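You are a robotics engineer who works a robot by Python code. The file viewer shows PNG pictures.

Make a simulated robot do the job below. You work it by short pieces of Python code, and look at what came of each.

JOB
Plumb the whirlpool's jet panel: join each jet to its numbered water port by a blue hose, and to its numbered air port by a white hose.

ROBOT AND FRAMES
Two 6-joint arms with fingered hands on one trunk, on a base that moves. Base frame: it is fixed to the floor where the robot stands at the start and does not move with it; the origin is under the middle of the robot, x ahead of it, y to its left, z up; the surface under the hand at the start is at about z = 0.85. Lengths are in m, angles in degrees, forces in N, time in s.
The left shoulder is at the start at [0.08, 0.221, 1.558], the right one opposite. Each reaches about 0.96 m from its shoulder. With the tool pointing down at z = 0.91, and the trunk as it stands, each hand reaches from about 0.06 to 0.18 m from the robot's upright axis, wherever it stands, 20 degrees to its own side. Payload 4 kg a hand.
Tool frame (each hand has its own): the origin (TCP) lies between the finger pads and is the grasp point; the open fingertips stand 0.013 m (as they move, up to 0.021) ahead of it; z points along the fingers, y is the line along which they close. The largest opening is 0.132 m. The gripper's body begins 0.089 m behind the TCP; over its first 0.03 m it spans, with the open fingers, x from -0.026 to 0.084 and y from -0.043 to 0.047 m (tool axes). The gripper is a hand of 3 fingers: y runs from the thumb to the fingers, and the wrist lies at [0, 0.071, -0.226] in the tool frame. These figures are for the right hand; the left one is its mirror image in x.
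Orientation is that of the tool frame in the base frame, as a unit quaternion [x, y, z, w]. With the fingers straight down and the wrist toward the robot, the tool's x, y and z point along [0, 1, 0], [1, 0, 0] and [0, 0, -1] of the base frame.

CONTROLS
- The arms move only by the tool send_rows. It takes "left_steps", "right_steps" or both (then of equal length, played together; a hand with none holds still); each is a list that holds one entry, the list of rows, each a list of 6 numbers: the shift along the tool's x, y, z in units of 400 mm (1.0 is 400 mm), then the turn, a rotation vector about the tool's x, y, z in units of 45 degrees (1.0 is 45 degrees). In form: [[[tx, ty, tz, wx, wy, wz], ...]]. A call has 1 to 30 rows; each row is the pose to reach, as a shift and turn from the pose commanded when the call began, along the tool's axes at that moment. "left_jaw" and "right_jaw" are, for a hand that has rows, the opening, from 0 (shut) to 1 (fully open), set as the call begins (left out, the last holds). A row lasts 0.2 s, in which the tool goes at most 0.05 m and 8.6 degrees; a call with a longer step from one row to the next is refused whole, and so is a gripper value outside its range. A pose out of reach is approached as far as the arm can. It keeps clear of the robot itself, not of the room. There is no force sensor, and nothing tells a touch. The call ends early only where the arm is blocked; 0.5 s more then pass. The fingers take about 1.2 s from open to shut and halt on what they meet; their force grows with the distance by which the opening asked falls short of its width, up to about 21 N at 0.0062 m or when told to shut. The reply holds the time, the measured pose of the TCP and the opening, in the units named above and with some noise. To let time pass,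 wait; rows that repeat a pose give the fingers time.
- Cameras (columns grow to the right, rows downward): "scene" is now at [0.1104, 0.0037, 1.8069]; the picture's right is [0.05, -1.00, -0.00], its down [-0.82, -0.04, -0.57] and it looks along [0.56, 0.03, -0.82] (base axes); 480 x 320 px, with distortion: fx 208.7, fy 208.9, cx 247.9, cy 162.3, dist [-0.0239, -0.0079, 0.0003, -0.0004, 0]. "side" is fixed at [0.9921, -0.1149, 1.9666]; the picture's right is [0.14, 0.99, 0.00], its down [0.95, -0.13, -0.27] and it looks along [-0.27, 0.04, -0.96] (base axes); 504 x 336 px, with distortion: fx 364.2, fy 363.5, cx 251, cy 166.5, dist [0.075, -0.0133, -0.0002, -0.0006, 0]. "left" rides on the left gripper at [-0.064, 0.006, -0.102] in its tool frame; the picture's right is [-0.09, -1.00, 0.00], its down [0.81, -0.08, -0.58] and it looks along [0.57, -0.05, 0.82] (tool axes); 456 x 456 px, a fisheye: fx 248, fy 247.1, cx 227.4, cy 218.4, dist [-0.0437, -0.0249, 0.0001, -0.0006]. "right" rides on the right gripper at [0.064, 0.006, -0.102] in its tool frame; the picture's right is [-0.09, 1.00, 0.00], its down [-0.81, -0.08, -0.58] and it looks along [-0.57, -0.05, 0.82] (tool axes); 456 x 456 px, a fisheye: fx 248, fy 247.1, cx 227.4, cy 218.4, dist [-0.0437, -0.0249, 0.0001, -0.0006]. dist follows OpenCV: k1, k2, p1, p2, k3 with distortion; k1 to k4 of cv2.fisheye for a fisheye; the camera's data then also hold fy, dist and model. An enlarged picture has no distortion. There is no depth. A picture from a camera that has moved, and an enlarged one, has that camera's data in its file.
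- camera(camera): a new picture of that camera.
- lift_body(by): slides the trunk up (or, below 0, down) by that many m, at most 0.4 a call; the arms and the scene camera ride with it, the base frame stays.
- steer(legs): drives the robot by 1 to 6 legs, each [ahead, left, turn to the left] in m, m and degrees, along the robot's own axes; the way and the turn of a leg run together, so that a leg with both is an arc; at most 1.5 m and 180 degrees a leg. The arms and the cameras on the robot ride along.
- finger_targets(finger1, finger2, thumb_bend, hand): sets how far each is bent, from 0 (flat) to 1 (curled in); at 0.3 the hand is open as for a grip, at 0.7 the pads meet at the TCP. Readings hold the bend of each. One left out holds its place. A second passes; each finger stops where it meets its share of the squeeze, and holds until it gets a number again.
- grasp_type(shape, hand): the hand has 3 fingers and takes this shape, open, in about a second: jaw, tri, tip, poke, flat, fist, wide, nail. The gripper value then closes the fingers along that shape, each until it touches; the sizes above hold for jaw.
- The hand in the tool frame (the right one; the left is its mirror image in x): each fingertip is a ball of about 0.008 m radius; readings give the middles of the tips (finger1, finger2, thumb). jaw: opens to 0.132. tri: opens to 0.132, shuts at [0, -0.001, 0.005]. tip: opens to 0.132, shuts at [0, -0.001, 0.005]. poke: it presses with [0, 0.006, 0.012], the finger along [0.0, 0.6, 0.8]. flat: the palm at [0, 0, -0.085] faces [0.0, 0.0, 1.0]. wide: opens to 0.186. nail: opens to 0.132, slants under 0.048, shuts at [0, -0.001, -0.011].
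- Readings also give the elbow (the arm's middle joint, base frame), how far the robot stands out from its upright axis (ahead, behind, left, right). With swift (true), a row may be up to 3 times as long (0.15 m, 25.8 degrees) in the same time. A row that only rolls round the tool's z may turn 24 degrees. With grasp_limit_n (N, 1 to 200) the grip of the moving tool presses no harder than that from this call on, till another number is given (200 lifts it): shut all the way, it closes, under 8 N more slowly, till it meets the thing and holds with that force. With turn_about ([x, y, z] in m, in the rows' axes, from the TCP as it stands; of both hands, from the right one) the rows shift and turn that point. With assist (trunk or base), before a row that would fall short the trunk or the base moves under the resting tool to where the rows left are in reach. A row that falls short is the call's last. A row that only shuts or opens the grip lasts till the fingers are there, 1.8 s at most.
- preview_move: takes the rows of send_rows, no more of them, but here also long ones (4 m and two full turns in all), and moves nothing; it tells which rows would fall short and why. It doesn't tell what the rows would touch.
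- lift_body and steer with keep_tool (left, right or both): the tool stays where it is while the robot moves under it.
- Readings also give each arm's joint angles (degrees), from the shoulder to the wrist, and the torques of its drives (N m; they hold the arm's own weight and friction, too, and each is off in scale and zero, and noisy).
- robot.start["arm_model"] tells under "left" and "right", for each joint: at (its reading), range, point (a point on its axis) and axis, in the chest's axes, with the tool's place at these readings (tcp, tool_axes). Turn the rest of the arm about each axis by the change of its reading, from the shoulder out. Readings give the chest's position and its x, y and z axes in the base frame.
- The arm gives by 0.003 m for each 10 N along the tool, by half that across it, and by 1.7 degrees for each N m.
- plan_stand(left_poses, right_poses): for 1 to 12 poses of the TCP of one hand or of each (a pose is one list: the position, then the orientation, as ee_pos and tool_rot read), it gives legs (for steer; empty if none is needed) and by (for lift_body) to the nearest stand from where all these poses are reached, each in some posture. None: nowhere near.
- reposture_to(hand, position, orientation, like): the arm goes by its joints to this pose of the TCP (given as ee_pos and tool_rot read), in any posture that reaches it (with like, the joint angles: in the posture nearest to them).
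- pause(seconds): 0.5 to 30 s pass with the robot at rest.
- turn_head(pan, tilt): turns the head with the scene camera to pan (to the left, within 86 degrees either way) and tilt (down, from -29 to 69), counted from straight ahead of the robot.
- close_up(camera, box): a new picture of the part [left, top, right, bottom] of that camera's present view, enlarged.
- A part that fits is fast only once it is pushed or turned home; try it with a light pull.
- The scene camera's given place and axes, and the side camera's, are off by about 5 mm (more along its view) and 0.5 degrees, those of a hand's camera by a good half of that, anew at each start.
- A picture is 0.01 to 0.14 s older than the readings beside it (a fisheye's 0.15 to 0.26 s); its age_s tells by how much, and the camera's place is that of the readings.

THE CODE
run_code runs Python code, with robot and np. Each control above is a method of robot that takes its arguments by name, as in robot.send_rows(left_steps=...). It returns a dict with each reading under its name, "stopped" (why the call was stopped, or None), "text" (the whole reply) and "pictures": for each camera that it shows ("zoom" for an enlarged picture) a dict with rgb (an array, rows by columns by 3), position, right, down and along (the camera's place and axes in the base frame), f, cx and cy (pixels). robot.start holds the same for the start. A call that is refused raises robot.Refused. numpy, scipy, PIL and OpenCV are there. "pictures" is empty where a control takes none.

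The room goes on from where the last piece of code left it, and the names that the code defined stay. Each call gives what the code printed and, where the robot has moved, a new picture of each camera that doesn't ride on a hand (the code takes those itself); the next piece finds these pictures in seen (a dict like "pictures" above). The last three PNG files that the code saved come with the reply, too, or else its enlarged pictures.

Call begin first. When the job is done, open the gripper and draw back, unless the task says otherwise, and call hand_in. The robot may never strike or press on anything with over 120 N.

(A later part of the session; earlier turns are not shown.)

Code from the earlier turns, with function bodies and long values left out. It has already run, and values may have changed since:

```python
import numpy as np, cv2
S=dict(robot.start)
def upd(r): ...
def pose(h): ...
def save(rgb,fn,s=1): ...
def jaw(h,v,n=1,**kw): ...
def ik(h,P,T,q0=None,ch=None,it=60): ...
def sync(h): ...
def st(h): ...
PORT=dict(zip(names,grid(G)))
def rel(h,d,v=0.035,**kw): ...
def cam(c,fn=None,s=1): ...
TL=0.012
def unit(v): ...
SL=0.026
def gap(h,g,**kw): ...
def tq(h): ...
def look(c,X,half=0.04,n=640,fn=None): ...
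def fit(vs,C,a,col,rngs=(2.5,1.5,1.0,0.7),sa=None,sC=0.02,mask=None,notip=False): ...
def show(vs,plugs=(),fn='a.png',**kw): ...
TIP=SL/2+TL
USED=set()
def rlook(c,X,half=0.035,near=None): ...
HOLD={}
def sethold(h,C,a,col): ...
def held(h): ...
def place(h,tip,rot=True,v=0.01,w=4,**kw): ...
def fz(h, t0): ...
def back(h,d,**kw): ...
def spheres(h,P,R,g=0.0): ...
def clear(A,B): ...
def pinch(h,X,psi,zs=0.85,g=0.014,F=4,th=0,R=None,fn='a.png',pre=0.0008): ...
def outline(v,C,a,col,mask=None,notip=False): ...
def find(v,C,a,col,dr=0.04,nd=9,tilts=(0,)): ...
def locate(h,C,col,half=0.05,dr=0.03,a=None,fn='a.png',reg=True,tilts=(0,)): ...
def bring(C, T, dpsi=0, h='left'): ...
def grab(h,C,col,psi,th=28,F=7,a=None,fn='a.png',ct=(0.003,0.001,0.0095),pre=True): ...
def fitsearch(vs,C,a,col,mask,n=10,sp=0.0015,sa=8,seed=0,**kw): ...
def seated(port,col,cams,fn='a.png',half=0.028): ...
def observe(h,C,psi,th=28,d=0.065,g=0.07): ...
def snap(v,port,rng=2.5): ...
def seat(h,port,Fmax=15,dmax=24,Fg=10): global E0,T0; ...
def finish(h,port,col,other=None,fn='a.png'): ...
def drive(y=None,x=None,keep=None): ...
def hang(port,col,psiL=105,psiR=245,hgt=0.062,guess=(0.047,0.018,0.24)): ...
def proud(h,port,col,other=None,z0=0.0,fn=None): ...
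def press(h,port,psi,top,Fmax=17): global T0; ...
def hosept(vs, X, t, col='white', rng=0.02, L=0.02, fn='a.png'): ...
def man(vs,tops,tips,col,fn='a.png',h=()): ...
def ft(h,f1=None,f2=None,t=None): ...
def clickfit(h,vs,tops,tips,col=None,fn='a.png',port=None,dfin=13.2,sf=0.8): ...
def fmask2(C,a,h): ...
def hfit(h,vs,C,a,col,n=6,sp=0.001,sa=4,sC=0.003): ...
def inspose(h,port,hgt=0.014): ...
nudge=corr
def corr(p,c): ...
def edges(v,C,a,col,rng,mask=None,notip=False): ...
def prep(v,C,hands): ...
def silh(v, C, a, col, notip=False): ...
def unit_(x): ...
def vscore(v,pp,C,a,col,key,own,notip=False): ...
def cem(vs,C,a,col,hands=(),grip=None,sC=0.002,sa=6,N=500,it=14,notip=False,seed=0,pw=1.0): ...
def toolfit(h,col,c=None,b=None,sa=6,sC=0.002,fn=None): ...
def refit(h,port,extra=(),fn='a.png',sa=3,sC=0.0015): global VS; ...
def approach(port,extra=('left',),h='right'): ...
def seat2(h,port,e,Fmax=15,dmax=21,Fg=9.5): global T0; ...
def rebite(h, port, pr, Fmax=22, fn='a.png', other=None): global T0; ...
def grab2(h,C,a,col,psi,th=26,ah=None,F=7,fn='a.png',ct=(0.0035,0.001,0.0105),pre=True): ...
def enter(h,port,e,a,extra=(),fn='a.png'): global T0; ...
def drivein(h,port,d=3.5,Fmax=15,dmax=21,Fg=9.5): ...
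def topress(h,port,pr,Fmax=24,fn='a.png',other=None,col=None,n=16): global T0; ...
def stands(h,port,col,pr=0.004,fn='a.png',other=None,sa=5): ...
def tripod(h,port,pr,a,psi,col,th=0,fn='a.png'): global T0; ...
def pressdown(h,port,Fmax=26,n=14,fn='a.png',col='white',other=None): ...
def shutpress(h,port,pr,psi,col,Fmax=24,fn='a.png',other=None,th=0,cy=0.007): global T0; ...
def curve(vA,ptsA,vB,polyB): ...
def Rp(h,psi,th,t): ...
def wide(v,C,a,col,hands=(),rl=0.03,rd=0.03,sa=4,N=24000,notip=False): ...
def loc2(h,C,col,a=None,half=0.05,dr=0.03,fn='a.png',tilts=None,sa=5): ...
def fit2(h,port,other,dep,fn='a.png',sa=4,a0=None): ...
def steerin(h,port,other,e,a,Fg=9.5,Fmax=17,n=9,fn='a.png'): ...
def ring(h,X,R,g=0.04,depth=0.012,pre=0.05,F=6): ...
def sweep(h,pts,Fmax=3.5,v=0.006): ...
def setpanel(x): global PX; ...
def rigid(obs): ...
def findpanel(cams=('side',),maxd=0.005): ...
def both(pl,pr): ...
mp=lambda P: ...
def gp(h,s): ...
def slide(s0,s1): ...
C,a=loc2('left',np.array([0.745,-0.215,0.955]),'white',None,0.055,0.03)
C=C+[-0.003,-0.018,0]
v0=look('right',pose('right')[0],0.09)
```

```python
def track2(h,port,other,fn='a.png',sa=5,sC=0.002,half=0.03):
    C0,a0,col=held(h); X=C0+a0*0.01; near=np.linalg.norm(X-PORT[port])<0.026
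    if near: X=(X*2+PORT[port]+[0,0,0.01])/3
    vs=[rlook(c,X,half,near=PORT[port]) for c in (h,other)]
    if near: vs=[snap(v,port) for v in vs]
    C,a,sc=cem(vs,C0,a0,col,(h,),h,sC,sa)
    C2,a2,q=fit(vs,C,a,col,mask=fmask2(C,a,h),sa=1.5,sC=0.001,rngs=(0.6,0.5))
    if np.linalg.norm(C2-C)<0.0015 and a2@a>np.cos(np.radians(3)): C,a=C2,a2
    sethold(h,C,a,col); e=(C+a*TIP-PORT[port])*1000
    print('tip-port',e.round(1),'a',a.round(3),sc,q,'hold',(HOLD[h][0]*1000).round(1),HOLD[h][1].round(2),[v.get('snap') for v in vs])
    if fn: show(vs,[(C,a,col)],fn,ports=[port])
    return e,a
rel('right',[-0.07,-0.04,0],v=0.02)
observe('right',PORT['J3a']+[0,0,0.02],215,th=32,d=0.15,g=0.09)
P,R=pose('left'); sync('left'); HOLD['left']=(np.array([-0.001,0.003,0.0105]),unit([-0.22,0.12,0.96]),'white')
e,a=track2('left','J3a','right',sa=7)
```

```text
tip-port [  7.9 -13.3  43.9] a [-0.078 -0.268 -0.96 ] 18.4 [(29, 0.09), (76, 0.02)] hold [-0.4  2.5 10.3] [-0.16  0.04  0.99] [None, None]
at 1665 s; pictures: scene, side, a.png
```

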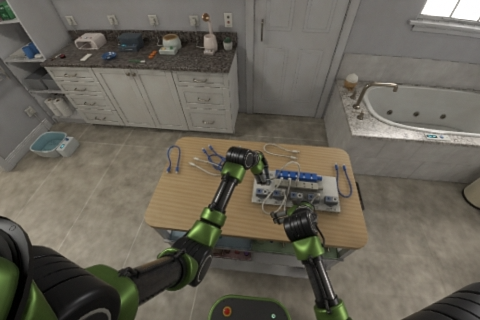

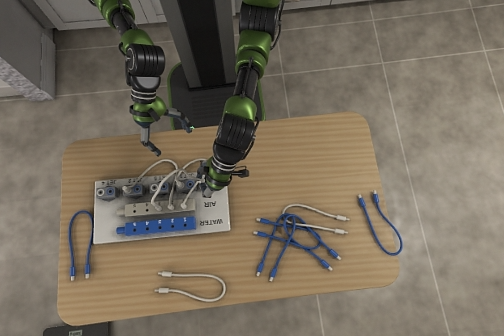

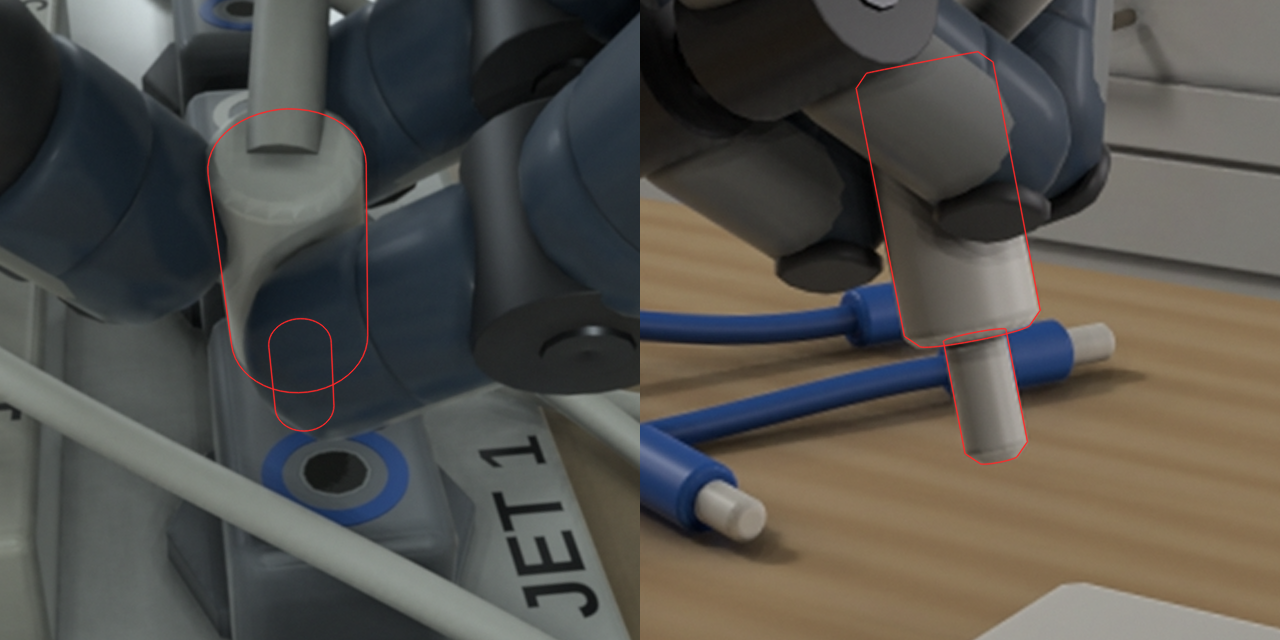

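```python
import inspect
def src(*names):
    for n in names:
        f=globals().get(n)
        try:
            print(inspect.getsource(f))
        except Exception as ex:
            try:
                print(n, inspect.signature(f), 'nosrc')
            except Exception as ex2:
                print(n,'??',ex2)
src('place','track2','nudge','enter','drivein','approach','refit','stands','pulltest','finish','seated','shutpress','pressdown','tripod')
print(st())
```

```text
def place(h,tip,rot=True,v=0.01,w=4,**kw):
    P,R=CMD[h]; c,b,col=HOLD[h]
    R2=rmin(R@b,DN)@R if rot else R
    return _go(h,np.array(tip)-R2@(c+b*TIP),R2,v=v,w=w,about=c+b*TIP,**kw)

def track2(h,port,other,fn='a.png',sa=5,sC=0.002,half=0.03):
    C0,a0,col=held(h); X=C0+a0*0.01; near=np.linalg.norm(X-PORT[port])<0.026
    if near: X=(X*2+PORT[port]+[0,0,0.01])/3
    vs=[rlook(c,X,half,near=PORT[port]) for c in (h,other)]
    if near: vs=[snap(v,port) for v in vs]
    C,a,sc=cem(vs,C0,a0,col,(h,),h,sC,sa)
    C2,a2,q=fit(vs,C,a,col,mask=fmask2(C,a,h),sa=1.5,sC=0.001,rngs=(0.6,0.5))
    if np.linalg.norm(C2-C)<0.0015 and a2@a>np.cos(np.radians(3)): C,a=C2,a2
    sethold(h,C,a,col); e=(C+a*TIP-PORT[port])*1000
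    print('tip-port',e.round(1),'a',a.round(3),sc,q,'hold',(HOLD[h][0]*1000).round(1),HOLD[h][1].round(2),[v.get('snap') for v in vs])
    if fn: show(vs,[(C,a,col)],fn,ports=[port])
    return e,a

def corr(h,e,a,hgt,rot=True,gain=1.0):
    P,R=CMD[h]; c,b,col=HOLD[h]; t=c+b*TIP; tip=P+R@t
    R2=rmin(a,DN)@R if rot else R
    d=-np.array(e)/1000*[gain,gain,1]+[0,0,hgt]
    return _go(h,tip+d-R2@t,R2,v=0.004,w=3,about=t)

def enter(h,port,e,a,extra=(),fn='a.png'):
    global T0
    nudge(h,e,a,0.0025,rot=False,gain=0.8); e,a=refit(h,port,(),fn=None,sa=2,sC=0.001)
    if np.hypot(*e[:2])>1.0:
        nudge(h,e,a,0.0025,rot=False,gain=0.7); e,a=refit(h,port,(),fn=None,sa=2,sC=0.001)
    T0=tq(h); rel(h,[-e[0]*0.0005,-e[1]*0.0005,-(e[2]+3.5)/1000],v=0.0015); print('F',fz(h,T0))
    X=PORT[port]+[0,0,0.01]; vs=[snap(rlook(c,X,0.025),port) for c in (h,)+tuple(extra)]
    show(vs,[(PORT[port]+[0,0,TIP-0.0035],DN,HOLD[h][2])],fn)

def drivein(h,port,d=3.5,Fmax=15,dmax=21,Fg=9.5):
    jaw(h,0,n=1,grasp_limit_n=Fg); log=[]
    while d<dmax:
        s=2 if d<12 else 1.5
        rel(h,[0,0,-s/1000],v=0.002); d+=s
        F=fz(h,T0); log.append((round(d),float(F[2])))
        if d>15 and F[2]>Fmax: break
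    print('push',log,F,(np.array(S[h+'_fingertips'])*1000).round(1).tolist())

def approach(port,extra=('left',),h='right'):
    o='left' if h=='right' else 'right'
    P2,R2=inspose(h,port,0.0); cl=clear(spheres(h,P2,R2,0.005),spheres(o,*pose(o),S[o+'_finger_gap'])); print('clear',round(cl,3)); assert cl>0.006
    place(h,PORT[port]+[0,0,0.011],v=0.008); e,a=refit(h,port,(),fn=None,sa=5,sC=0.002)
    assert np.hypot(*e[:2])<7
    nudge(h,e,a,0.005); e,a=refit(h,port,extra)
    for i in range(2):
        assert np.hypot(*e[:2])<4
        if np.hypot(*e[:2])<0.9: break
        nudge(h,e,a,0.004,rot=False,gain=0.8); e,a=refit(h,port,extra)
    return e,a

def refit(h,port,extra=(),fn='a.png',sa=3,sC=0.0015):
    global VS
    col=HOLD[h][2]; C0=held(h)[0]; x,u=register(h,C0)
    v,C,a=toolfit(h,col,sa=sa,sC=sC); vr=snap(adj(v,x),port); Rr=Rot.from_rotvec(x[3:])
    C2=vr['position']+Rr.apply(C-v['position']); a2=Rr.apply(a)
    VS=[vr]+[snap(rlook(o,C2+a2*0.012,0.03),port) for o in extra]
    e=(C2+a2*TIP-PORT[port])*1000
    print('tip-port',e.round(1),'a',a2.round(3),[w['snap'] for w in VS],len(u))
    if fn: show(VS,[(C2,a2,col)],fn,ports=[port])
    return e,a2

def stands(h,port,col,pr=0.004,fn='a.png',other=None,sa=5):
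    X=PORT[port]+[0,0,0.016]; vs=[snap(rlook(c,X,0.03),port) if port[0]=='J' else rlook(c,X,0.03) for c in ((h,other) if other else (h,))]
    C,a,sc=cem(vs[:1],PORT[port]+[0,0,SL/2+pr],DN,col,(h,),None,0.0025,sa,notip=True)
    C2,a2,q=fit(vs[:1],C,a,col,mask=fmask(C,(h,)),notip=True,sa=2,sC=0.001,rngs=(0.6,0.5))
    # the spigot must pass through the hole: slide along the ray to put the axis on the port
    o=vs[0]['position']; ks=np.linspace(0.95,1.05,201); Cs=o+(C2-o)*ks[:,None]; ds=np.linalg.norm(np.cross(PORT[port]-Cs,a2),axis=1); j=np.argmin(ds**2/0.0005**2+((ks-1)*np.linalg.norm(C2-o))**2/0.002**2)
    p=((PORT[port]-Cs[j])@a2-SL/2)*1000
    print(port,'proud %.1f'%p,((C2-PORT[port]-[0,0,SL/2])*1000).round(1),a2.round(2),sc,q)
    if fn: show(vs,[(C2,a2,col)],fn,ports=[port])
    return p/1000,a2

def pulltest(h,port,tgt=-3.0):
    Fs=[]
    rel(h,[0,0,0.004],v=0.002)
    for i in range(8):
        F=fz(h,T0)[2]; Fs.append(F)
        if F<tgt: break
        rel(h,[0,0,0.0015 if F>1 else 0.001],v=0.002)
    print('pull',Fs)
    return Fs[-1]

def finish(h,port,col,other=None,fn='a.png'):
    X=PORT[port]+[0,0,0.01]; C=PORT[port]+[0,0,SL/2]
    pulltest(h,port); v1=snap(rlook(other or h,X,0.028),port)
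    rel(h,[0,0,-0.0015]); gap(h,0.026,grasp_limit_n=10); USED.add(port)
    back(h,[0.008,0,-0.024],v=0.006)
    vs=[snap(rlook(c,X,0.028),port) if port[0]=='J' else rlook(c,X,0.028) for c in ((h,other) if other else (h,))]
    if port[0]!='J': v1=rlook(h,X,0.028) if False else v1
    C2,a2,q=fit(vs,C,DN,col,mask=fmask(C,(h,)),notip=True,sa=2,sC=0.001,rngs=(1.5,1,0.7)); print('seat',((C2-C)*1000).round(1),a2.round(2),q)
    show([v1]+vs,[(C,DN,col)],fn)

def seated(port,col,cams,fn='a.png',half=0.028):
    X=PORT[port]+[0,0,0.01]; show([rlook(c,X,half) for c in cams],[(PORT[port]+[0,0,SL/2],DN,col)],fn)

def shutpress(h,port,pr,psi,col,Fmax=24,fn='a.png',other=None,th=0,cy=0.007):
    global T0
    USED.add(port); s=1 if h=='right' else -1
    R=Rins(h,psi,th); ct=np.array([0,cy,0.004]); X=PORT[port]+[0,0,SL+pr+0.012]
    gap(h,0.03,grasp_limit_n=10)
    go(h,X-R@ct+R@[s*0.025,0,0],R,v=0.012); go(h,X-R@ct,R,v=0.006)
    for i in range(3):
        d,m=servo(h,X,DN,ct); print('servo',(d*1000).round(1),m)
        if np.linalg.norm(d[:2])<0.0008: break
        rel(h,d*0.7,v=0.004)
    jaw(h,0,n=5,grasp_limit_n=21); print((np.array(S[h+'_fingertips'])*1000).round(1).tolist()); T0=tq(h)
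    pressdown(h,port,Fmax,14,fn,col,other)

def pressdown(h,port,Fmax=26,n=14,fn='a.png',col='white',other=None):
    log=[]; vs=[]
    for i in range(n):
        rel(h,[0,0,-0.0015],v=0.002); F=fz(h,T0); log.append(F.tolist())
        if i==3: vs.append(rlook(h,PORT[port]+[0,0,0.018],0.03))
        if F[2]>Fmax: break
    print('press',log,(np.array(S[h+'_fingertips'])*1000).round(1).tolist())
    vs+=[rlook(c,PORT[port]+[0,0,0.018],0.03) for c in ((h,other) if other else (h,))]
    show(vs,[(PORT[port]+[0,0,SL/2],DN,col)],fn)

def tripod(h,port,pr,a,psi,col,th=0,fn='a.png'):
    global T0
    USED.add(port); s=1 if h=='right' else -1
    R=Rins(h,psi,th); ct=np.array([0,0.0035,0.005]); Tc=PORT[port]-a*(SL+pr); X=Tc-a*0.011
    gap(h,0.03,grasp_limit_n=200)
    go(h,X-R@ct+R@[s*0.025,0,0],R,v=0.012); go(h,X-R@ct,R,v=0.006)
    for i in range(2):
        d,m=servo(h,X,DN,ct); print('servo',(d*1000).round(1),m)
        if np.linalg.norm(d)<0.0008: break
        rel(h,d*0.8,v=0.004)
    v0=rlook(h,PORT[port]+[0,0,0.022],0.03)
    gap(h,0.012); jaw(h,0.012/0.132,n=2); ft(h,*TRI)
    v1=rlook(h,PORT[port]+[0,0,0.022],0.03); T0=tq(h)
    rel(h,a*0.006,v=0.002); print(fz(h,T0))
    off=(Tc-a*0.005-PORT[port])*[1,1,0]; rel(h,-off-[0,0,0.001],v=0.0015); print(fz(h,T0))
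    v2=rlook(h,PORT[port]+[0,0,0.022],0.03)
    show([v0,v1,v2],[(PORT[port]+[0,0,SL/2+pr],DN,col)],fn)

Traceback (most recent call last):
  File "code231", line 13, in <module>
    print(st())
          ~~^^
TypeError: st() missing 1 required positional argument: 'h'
at 1665 s; pictures: none, as the robot has not moved
```

```python
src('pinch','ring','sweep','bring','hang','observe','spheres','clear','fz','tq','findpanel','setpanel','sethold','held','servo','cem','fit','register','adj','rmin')
print({k:v.round(4).tolist() for k,v in PORT.items()}, SL,TL,TIP,USED)
st('left');st('right')
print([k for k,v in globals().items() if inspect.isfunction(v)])
```

```text
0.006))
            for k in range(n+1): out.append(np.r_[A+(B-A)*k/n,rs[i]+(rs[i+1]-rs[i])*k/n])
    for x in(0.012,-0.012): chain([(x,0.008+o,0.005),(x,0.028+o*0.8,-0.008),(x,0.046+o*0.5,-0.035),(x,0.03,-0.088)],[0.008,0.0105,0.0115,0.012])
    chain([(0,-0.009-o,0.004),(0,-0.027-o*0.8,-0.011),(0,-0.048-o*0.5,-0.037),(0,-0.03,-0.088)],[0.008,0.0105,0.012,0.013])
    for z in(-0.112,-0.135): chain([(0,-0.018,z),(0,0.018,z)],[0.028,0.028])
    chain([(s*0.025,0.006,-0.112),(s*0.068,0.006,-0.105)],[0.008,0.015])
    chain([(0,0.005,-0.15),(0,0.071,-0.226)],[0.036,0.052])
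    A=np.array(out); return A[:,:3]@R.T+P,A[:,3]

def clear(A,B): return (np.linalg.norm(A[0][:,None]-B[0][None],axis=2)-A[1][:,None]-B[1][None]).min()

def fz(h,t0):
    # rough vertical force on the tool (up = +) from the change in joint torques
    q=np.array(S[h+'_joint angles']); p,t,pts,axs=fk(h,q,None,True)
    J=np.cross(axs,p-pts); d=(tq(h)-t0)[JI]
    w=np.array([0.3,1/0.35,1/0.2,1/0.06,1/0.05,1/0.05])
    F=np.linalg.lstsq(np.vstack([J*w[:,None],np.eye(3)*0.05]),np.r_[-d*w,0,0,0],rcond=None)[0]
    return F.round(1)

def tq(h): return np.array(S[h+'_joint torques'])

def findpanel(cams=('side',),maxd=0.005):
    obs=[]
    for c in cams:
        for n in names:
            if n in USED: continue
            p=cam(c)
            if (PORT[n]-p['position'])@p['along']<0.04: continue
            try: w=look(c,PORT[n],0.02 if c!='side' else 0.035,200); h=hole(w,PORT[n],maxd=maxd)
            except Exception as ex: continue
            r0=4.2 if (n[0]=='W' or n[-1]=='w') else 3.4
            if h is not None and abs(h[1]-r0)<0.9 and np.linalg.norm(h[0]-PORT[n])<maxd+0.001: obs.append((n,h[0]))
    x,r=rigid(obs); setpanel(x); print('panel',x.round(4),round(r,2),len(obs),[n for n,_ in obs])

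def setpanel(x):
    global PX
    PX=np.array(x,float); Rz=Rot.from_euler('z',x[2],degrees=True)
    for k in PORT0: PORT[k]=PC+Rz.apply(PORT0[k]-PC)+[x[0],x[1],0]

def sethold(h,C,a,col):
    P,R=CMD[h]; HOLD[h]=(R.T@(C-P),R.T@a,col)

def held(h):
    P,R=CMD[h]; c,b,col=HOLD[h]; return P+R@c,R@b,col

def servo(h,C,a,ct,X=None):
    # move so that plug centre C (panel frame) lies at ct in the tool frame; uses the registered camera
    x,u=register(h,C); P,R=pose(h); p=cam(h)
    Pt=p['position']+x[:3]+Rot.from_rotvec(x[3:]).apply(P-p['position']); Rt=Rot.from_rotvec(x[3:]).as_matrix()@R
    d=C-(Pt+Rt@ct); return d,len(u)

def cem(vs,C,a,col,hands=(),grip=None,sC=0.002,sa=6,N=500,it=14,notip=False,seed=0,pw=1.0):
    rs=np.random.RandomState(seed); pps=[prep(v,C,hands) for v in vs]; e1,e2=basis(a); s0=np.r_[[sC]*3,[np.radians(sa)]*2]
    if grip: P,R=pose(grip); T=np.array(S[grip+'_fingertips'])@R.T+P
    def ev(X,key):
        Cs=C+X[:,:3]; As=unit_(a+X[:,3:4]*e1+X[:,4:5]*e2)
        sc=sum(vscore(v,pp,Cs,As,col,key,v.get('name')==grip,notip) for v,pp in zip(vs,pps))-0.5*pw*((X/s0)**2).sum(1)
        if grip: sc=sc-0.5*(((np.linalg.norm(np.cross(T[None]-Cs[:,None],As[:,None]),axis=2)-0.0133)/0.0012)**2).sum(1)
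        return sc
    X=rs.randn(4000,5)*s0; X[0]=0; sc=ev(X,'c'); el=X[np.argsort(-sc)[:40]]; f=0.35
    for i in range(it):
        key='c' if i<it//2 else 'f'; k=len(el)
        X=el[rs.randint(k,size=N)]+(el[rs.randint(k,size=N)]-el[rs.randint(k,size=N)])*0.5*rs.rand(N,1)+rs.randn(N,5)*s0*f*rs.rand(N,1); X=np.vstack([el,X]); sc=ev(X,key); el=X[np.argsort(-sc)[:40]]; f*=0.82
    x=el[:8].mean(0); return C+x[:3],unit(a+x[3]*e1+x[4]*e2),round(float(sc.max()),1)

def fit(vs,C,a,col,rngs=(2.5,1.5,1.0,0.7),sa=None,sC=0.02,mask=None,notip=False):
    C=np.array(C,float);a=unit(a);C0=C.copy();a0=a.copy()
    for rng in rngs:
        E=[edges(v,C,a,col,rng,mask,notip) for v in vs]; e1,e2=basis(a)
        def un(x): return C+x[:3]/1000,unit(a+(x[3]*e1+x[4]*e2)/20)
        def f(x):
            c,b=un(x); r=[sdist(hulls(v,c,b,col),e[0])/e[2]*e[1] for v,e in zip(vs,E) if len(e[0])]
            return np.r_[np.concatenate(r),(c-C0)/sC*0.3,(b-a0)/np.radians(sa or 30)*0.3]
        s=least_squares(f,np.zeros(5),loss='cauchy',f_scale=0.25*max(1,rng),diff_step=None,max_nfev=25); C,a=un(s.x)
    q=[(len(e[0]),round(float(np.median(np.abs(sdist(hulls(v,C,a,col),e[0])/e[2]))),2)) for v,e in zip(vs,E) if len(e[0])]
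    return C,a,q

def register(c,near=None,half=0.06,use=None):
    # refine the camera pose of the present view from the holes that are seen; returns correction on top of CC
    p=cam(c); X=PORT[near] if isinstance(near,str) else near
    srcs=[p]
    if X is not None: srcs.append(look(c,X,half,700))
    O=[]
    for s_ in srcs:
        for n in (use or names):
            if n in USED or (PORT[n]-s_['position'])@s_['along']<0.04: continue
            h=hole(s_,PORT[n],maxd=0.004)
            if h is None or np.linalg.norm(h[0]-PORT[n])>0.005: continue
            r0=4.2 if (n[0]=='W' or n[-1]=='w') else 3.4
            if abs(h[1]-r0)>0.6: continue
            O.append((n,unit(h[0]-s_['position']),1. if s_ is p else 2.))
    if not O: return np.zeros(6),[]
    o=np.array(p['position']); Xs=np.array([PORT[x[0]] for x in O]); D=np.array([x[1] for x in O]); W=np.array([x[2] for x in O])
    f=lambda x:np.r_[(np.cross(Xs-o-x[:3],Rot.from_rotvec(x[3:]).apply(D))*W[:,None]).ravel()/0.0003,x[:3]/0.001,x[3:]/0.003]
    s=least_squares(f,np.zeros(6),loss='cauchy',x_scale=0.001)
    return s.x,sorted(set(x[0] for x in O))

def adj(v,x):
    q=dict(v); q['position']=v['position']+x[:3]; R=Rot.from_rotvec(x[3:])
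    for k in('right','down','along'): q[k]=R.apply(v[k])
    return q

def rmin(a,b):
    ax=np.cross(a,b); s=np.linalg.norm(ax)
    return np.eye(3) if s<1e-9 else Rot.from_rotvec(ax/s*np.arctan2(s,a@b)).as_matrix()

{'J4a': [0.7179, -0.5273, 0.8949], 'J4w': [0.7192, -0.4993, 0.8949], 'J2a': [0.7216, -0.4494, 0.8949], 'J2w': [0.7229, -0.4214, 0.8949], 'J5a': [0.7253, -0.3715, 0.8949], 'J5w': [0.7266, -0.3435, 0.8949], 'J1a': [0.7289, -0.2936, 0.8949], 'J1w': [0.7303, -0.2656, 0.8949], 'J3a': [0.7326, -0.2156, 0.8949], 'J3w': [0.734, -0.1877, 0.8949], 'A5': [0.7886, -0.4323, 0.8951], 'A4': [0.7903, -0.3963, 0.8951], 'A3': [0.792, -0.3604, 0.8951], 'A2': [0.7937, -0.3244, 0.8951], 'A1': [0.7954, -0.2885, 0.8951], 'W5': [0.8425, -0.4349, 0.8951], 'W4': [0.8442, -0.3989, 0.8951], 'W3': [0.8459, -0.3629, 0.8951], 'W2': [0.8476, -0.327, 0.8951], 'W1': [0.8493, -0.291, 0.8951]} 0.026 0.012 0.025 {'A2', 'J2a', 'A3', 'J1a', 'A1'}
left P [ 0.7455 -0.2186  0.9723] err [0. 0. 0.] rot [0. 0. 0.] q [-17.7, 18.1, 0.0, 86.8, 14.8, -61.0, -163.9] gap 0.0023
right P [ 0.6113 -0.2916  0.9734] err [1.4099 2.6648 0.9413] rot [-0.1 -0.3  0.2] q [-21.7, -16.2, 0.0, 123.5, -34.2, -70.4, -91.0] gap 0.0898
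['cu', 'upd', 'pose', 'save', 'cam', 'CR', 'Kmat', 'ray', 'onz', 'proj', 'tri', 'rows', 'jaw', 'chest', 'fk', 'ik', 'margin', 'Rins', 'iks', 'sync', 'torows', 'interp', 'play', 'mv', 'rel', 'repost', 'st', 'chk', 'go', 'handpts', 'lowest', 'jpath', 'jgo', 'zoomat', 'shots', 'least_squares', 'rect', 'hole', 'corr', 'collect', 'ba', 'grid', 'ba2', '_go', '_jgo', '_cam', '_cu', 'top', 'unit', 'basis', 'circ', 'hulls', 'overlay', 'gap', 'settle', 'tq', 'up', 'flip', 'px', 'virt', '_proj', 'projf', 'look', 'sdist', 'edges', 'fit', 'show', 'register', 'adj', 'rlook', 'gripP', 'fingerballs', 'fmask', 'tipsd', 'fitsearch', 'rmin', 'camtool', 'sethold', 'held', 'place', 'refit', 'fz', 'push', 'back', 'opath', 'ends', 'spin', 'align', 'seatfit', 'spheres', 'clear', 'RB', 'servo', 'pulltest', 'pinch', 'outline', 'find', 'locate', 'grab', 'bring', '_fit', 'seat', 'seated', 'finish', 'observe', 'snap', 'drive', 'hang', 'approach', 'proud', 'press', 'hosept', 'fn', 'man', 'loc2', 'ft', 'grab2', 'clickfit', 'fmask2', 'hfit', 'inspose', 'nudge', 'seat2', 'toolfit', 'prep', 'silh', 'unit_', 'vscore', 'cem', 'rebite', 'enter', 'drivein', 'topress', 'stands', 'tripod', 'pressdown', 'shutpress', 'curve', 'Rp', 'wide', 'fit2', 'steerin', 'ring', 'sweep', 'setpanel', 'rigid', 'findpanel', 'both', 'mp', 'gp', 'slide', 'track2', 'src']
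at 1665 s; pictures: none, as the robot has not moved
```

```python
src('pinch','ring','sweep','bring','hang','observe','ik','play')
v=look('side',[0.78,-0.3,0.9],0.3,1000,'b.png')
save(np.hstack([cam('left')['rgb'],cam('right')['rgb']]),'a.png',1.5)
```

```text
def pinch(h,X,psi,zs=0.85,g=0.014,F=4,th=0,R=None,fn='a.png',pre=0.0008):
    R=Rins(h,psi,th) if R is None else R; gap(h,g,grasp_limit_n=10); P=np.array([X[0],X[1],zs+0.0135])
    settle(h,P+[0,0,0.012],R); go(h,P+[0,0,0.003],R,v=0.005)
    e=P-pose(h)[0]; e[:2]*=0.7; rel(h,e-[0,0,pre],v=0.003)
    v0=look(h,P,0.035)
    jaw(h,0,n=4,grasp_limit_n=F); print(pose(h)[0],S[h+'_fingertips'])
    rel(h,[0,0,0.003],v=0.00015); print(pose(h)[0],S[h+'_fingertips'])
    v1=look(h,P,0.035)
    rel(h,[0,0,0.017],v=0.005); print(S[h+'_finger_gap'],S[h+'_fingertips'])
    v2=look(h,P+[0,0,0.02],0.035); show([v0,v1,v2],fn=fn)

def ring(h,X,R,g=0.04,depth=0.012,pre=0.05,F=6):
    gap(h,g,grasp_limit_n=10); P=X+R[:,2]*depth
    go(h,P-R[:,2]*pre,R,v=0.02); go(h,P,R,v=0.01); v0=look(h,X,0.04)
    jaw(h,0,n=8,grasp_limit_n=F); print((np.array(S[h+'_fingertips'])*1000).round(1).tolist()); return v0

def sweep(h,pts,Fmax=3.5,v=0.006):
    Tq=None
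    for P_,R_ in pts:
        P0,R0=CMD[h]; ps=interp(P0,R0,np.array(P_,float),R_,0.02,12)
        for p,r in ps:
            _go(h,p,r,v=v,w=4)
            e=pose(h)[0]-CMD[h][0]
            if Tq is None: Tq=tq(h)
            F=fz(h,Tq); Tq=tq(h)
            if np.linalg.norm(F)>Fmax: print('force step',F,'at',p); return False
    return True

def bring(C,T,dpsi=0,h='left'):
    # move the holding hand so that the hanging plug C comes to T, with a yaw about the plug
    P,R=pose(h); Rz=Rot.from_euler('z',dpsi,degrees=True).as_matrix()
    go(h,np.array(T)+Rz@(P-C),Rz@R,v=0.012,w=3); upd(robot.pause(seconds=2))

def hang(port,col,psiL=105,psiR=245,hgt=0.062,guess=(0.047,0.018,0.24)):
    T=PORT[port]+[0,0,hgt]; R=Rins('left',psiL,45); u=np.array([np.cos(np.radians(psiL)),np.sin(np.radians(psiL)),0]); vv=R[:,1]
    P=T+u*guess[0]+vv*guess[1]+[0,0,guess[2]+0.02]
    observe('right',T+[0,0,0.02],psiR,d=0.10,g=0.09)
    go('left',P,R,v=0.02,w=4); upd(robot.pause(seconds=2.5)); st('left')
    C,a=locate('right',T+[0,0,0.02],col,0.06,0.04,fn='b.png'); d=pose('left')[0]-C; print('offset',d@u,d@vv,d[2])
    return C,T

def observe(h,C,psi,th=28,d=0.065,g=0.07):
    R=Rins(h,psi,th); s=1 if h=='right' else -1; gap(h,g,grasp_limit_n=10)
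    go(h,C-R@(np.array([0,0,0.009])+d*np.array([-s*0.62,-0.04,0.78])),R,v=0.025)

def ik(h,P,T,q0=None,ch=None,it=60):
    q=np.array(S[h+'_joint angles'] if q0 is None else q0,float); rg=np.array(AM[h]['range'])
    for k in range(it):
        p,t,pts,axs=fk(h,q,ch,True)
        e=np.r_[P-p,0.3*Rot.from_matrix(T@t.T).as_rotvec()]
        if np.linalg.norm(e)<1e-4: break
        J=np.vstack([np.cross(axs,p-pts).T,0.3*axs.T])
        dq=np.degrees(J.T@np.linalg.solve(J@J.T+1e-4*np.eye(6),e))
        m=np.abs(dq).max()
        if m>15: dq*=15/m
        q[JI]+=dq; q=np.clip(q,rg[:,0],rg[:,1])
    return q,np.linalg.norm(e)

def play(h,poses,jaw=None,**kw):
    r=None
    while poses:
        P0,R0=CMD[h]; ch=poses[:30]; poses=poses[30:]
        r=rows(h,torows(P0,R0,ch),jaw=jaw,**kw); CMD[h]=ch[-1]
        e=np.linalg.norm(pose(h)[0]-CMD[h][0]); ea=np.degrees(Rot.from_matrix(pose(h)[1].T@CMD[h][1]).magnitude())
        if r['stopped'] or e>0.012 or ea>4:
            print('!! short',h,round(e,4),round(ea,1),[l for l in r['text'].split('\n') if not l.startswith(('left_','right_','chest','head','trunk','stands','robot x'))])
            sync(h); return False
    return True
at 1665 s; pictures: b.png, a.png
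```

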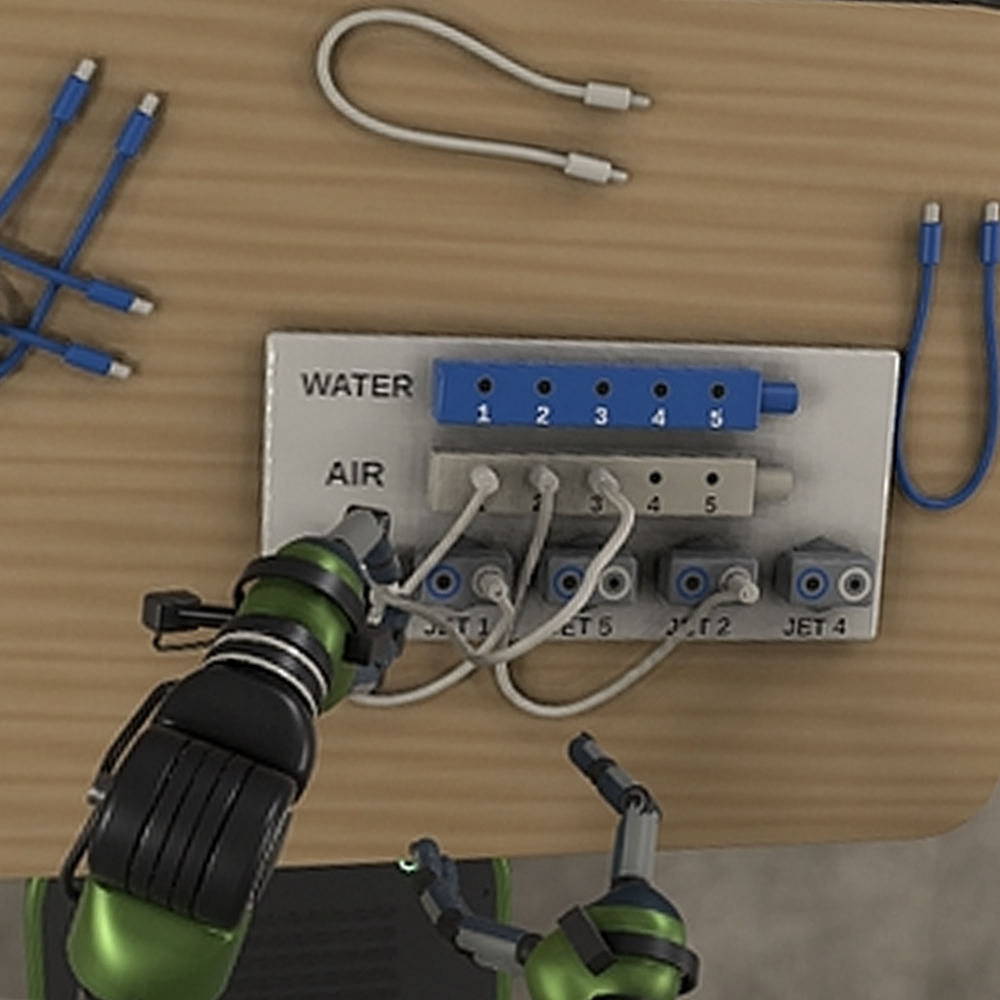

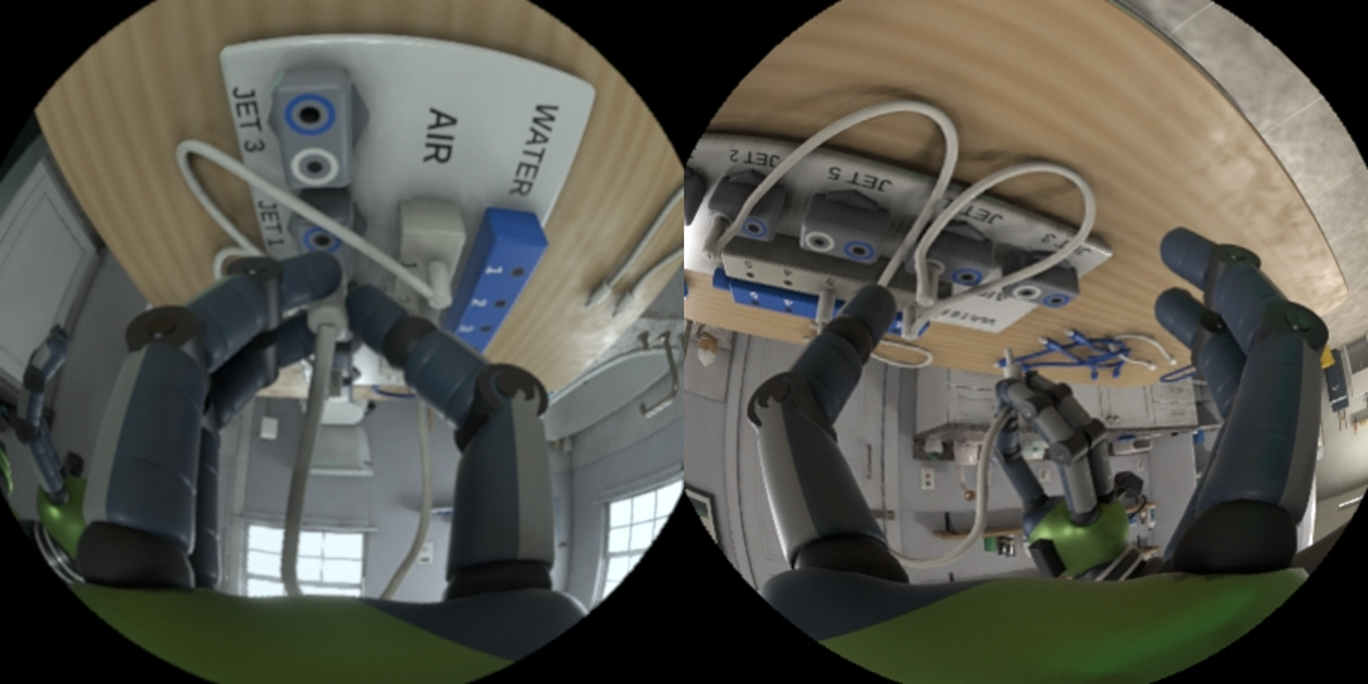

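```python
P2,R2=inspose('left','J3a',0.012); q,e_=ik('left',P2,R2); print(q.round(),e_)
print(clear(spheres('left',P2,R2,0.005),spheres('right',*pose('right'),S['right_finger_gap'])))
place('left',PORT['J3a']+[0,0,0.014],v=0.006)
e,a=track2('left','J3a','right'); st('left')
```

```text
[ -25.   18.    0.   85.   -4.  -60. -160.] 2.218522659885422e-06
0.0792483537641461
tip-port [-0.   1.8 13.4] a [-0.    -0.006 -1.   ] 15.2 [(26, 0.03), (55, 0.07)] hold [-2.4  2.8 10.6] [-0.15  0.03  0.99] [None, None]
left P [ 0.7361 -0.2135  0.9412] err [ 1.1851  1.2586 -3.0461] rot [ 0.3 -0.1 -0.3] q [-24.6, 16.8, 0.0, 86.5, -4.3, -60.6, -160.8] gap 0.0021
at 1667 s; pictures: scene, side, a.png
```

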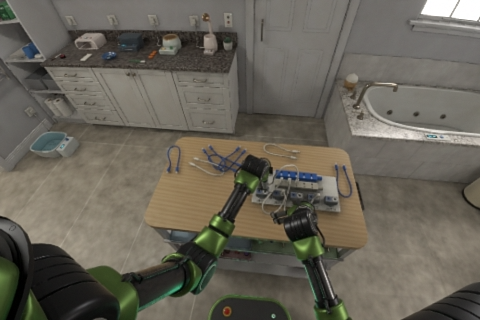

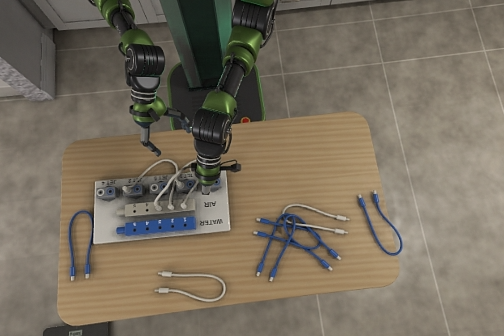

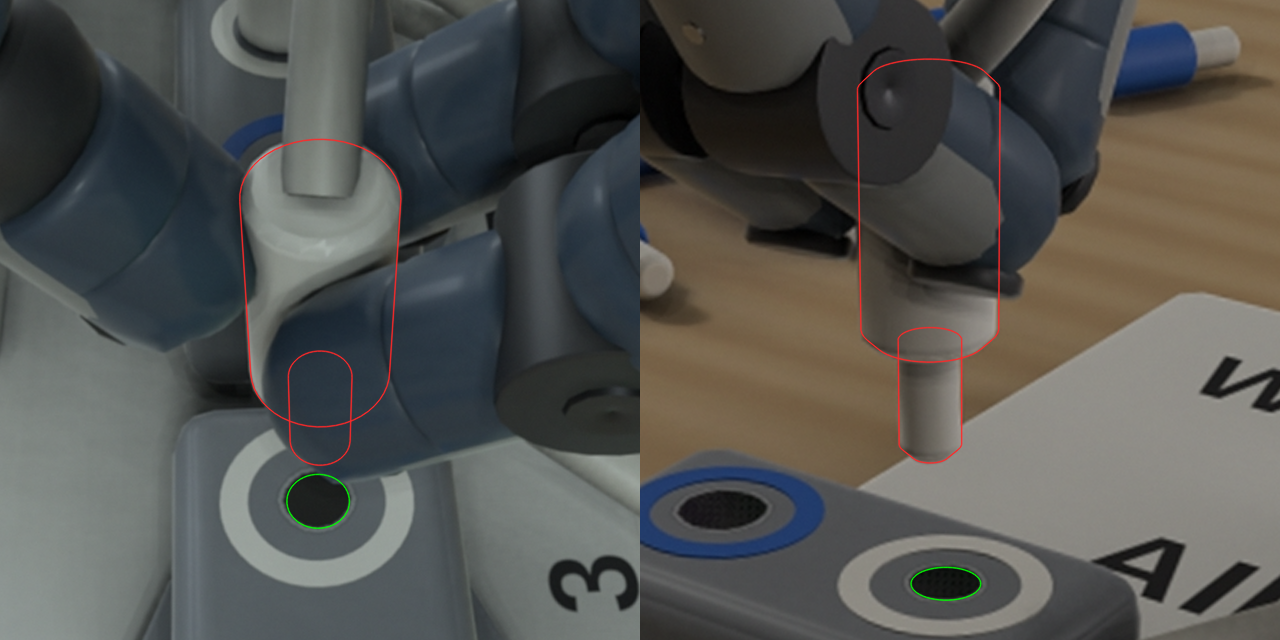

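```python
nudge('left',e,a,0.003,rot=False); e,a=track2('left','J3a','right',sa=3,sC=0.0015)
if np.hypot(*e[:2])>0.7:
    nudge('left',e,a,0.002,rot=False,gain=0.8); e,a=track2('left','J3a','right',sa=3,sC=0.0015)
```

```text
tip-port [-0.6 -0.5  2.9] a [ 0.007 -0.015 -1.   ] 14.4 [(26, 0.06), (53, 0.02)] hold [-2.   3.5 10.8] [-0.15  0.03  0.99] [([-0.3, 0.5], 0.43), ([-0.1, 0.0], 0.63)]
tip-port [-0.7 -1.6  2.2] a [ 0.009 -0.011 -1.   ] 16.6 [(26, 0.03), (56, 0.02)] hold [-0.3  3.9 10.8] [-0.15  0.02  0.99] [([-0.6, 0.0], 0.38), ([-0.3, -0.2], 0.55)]
at 1668 s; pictures: scene, side, a.png
```

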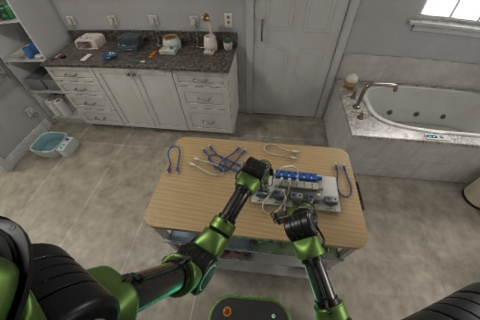

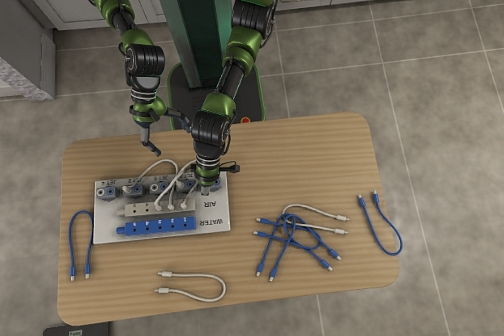

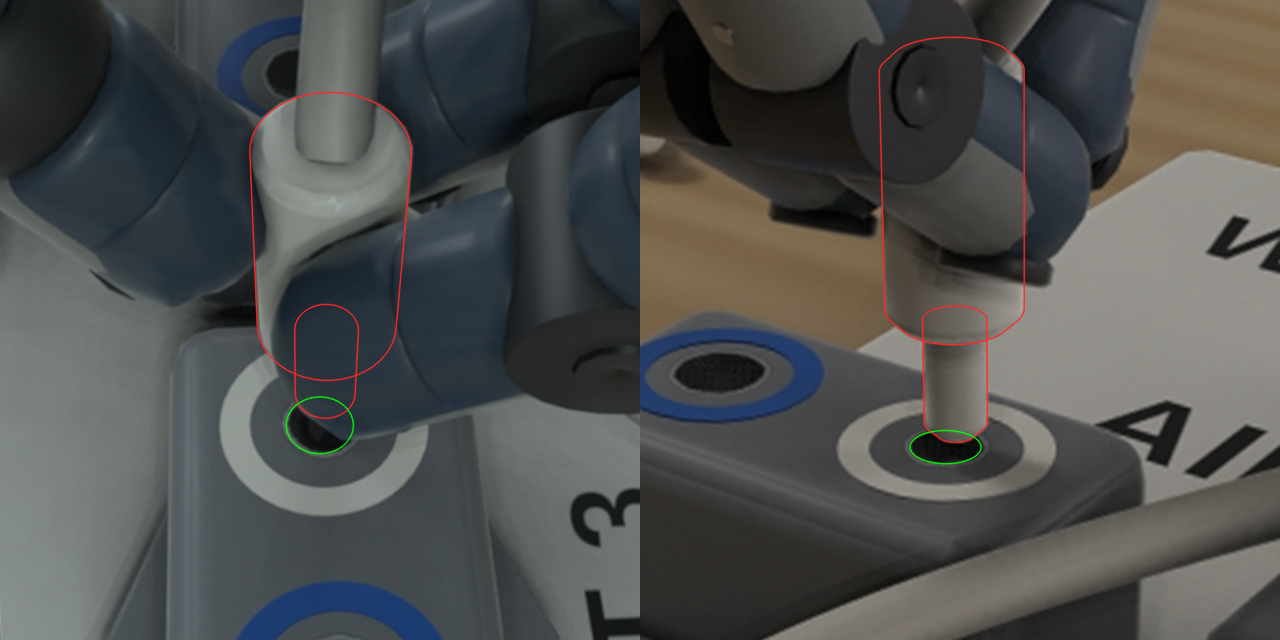

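```python
nudge('left',e,a,0.0015,rot=False,gain=0.8); upd(robot.pause(seconds=0.5)); e,a=track2('left','J3a','right',sa=3,sC=0.0015); st('left')
```

```text
tip-port [0.4 0.5 1.7] a [ 0.017 -0.004 -1.   ] 12.3 [(25, 0.03), (49, 0.06)] hold [-0.9  3.6 10.5] [-0.16  0.02  0.99] [([-0.5, 0.1], 0.3), ([-0.2, -0.2], 0.56)]
left P [ 0.7365 -0.2141  0.9308] err [ 0.5488  0.7501 -1.4292] rot [ 0.4  0.  -0.1] q [-24.7, 16.8, 0.0, 84.6, -4.5, -58.8, -160.5] gap 0.0021
at 1669 s; pictures: scene, side, a.png
```

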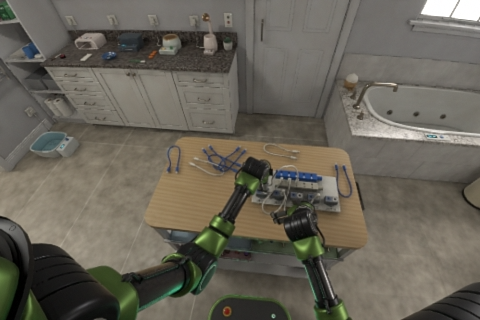

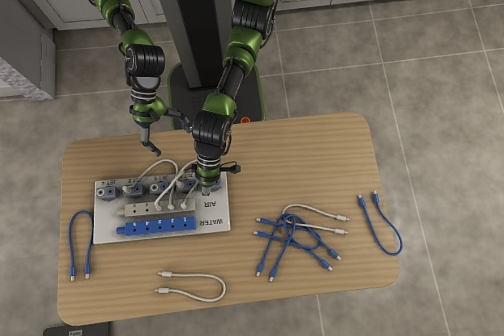

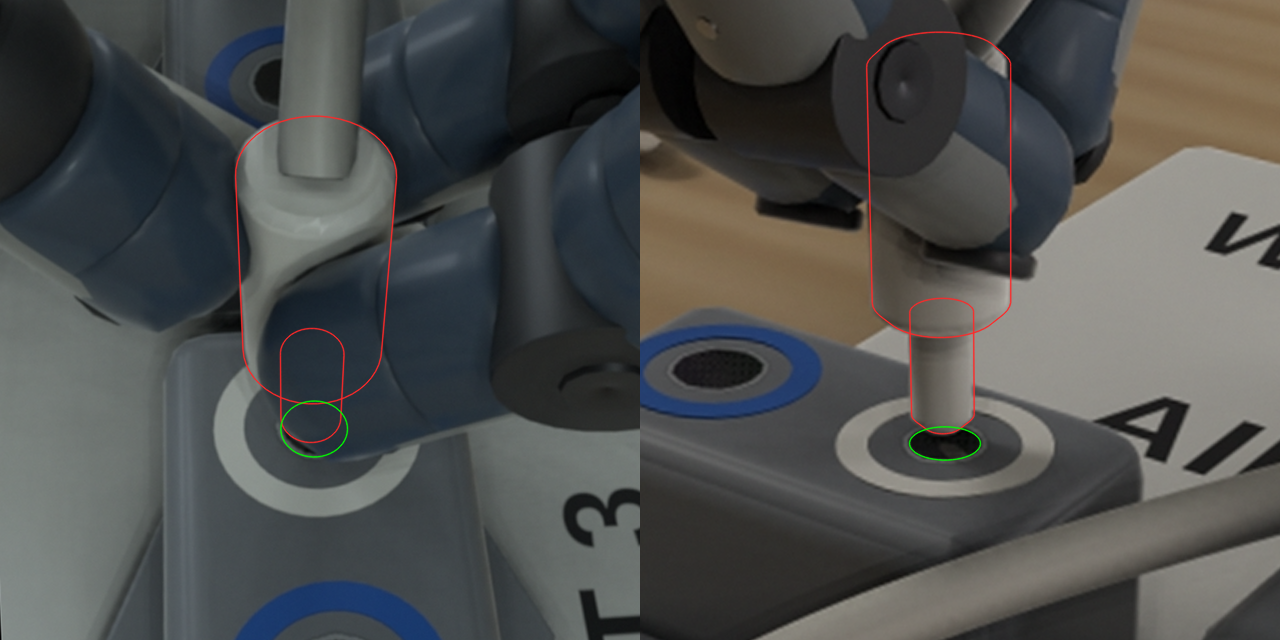

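```python
T0=tq('left'); rel('left',[-e[0]*0.0003,-e[1]*0.0003,-(e[2]+3.5)/1000],v=0.0015); print('F',fz('left',T0))
e2,a2=fit2('left','J3a','right',0.0035)
```

```text
F [-1.1  0.7  3.4]
tip-port [-0.1 -0.4 -1.6] a [ 0.011 -0.021 -1.   ] 8.2 [(15, 0.0), (18, 0.04)] [([-0.7, 0.2], 0.28), ([-0.3, 0.0], 0.44)]
at 1670 s; pictures: scene, side, a.png
```

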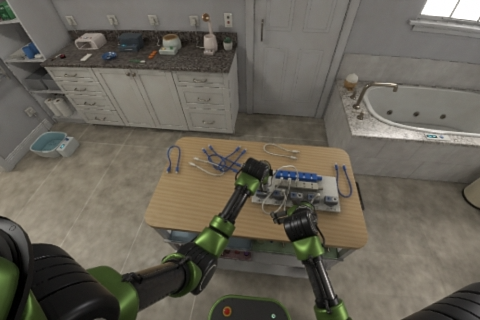

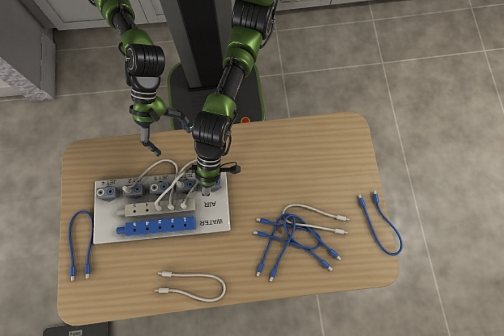

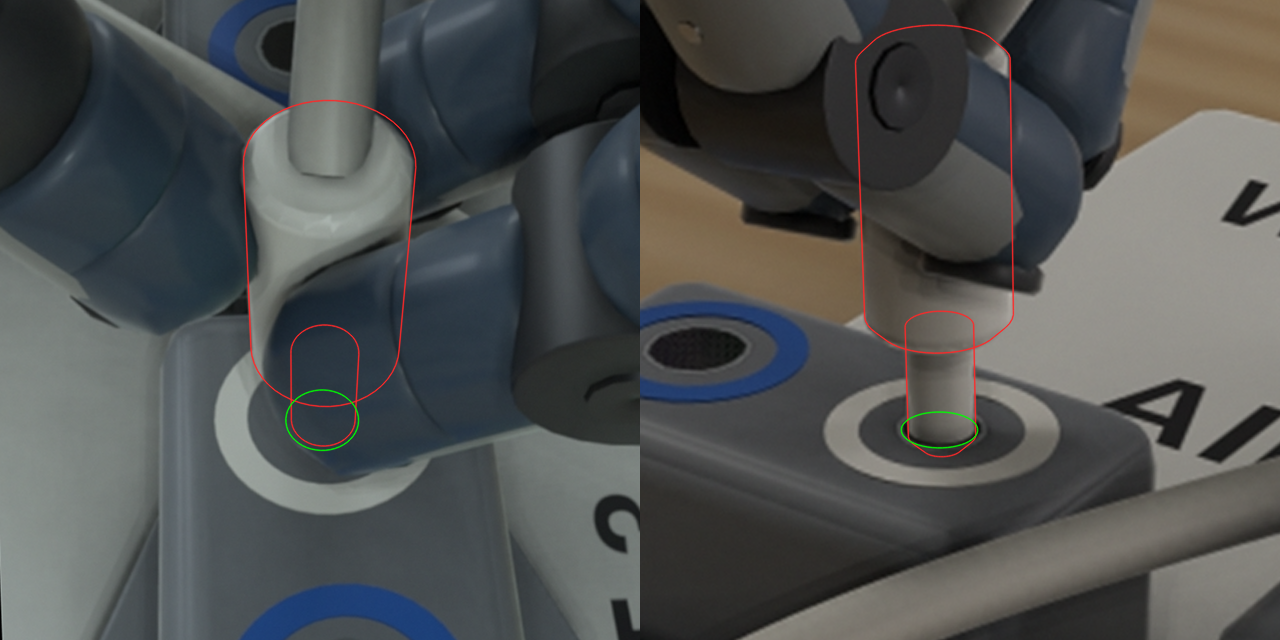

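```python
drivein('left','J3a',d=2,Fmax=16,dmax=20,Fg=9)
seated('J3a','white',('left','right'))
```

```text
push [(4, 3.3), (6, 5.6), (8, 5.3), (10, 7.3), (12, 9.7), (14, 11.4), (15, 13.2), (16, 10.7), (18, 10.1), (20, 12.2), (21, 12.9)] [-1.8 -0.8 12.9] [[-11.9, 5.7, 2.6], [11.9, 7.7, 5.2], [0.6, -9.3, 2.7]]
at 1678 s; pictures: scene, side, a.png
```

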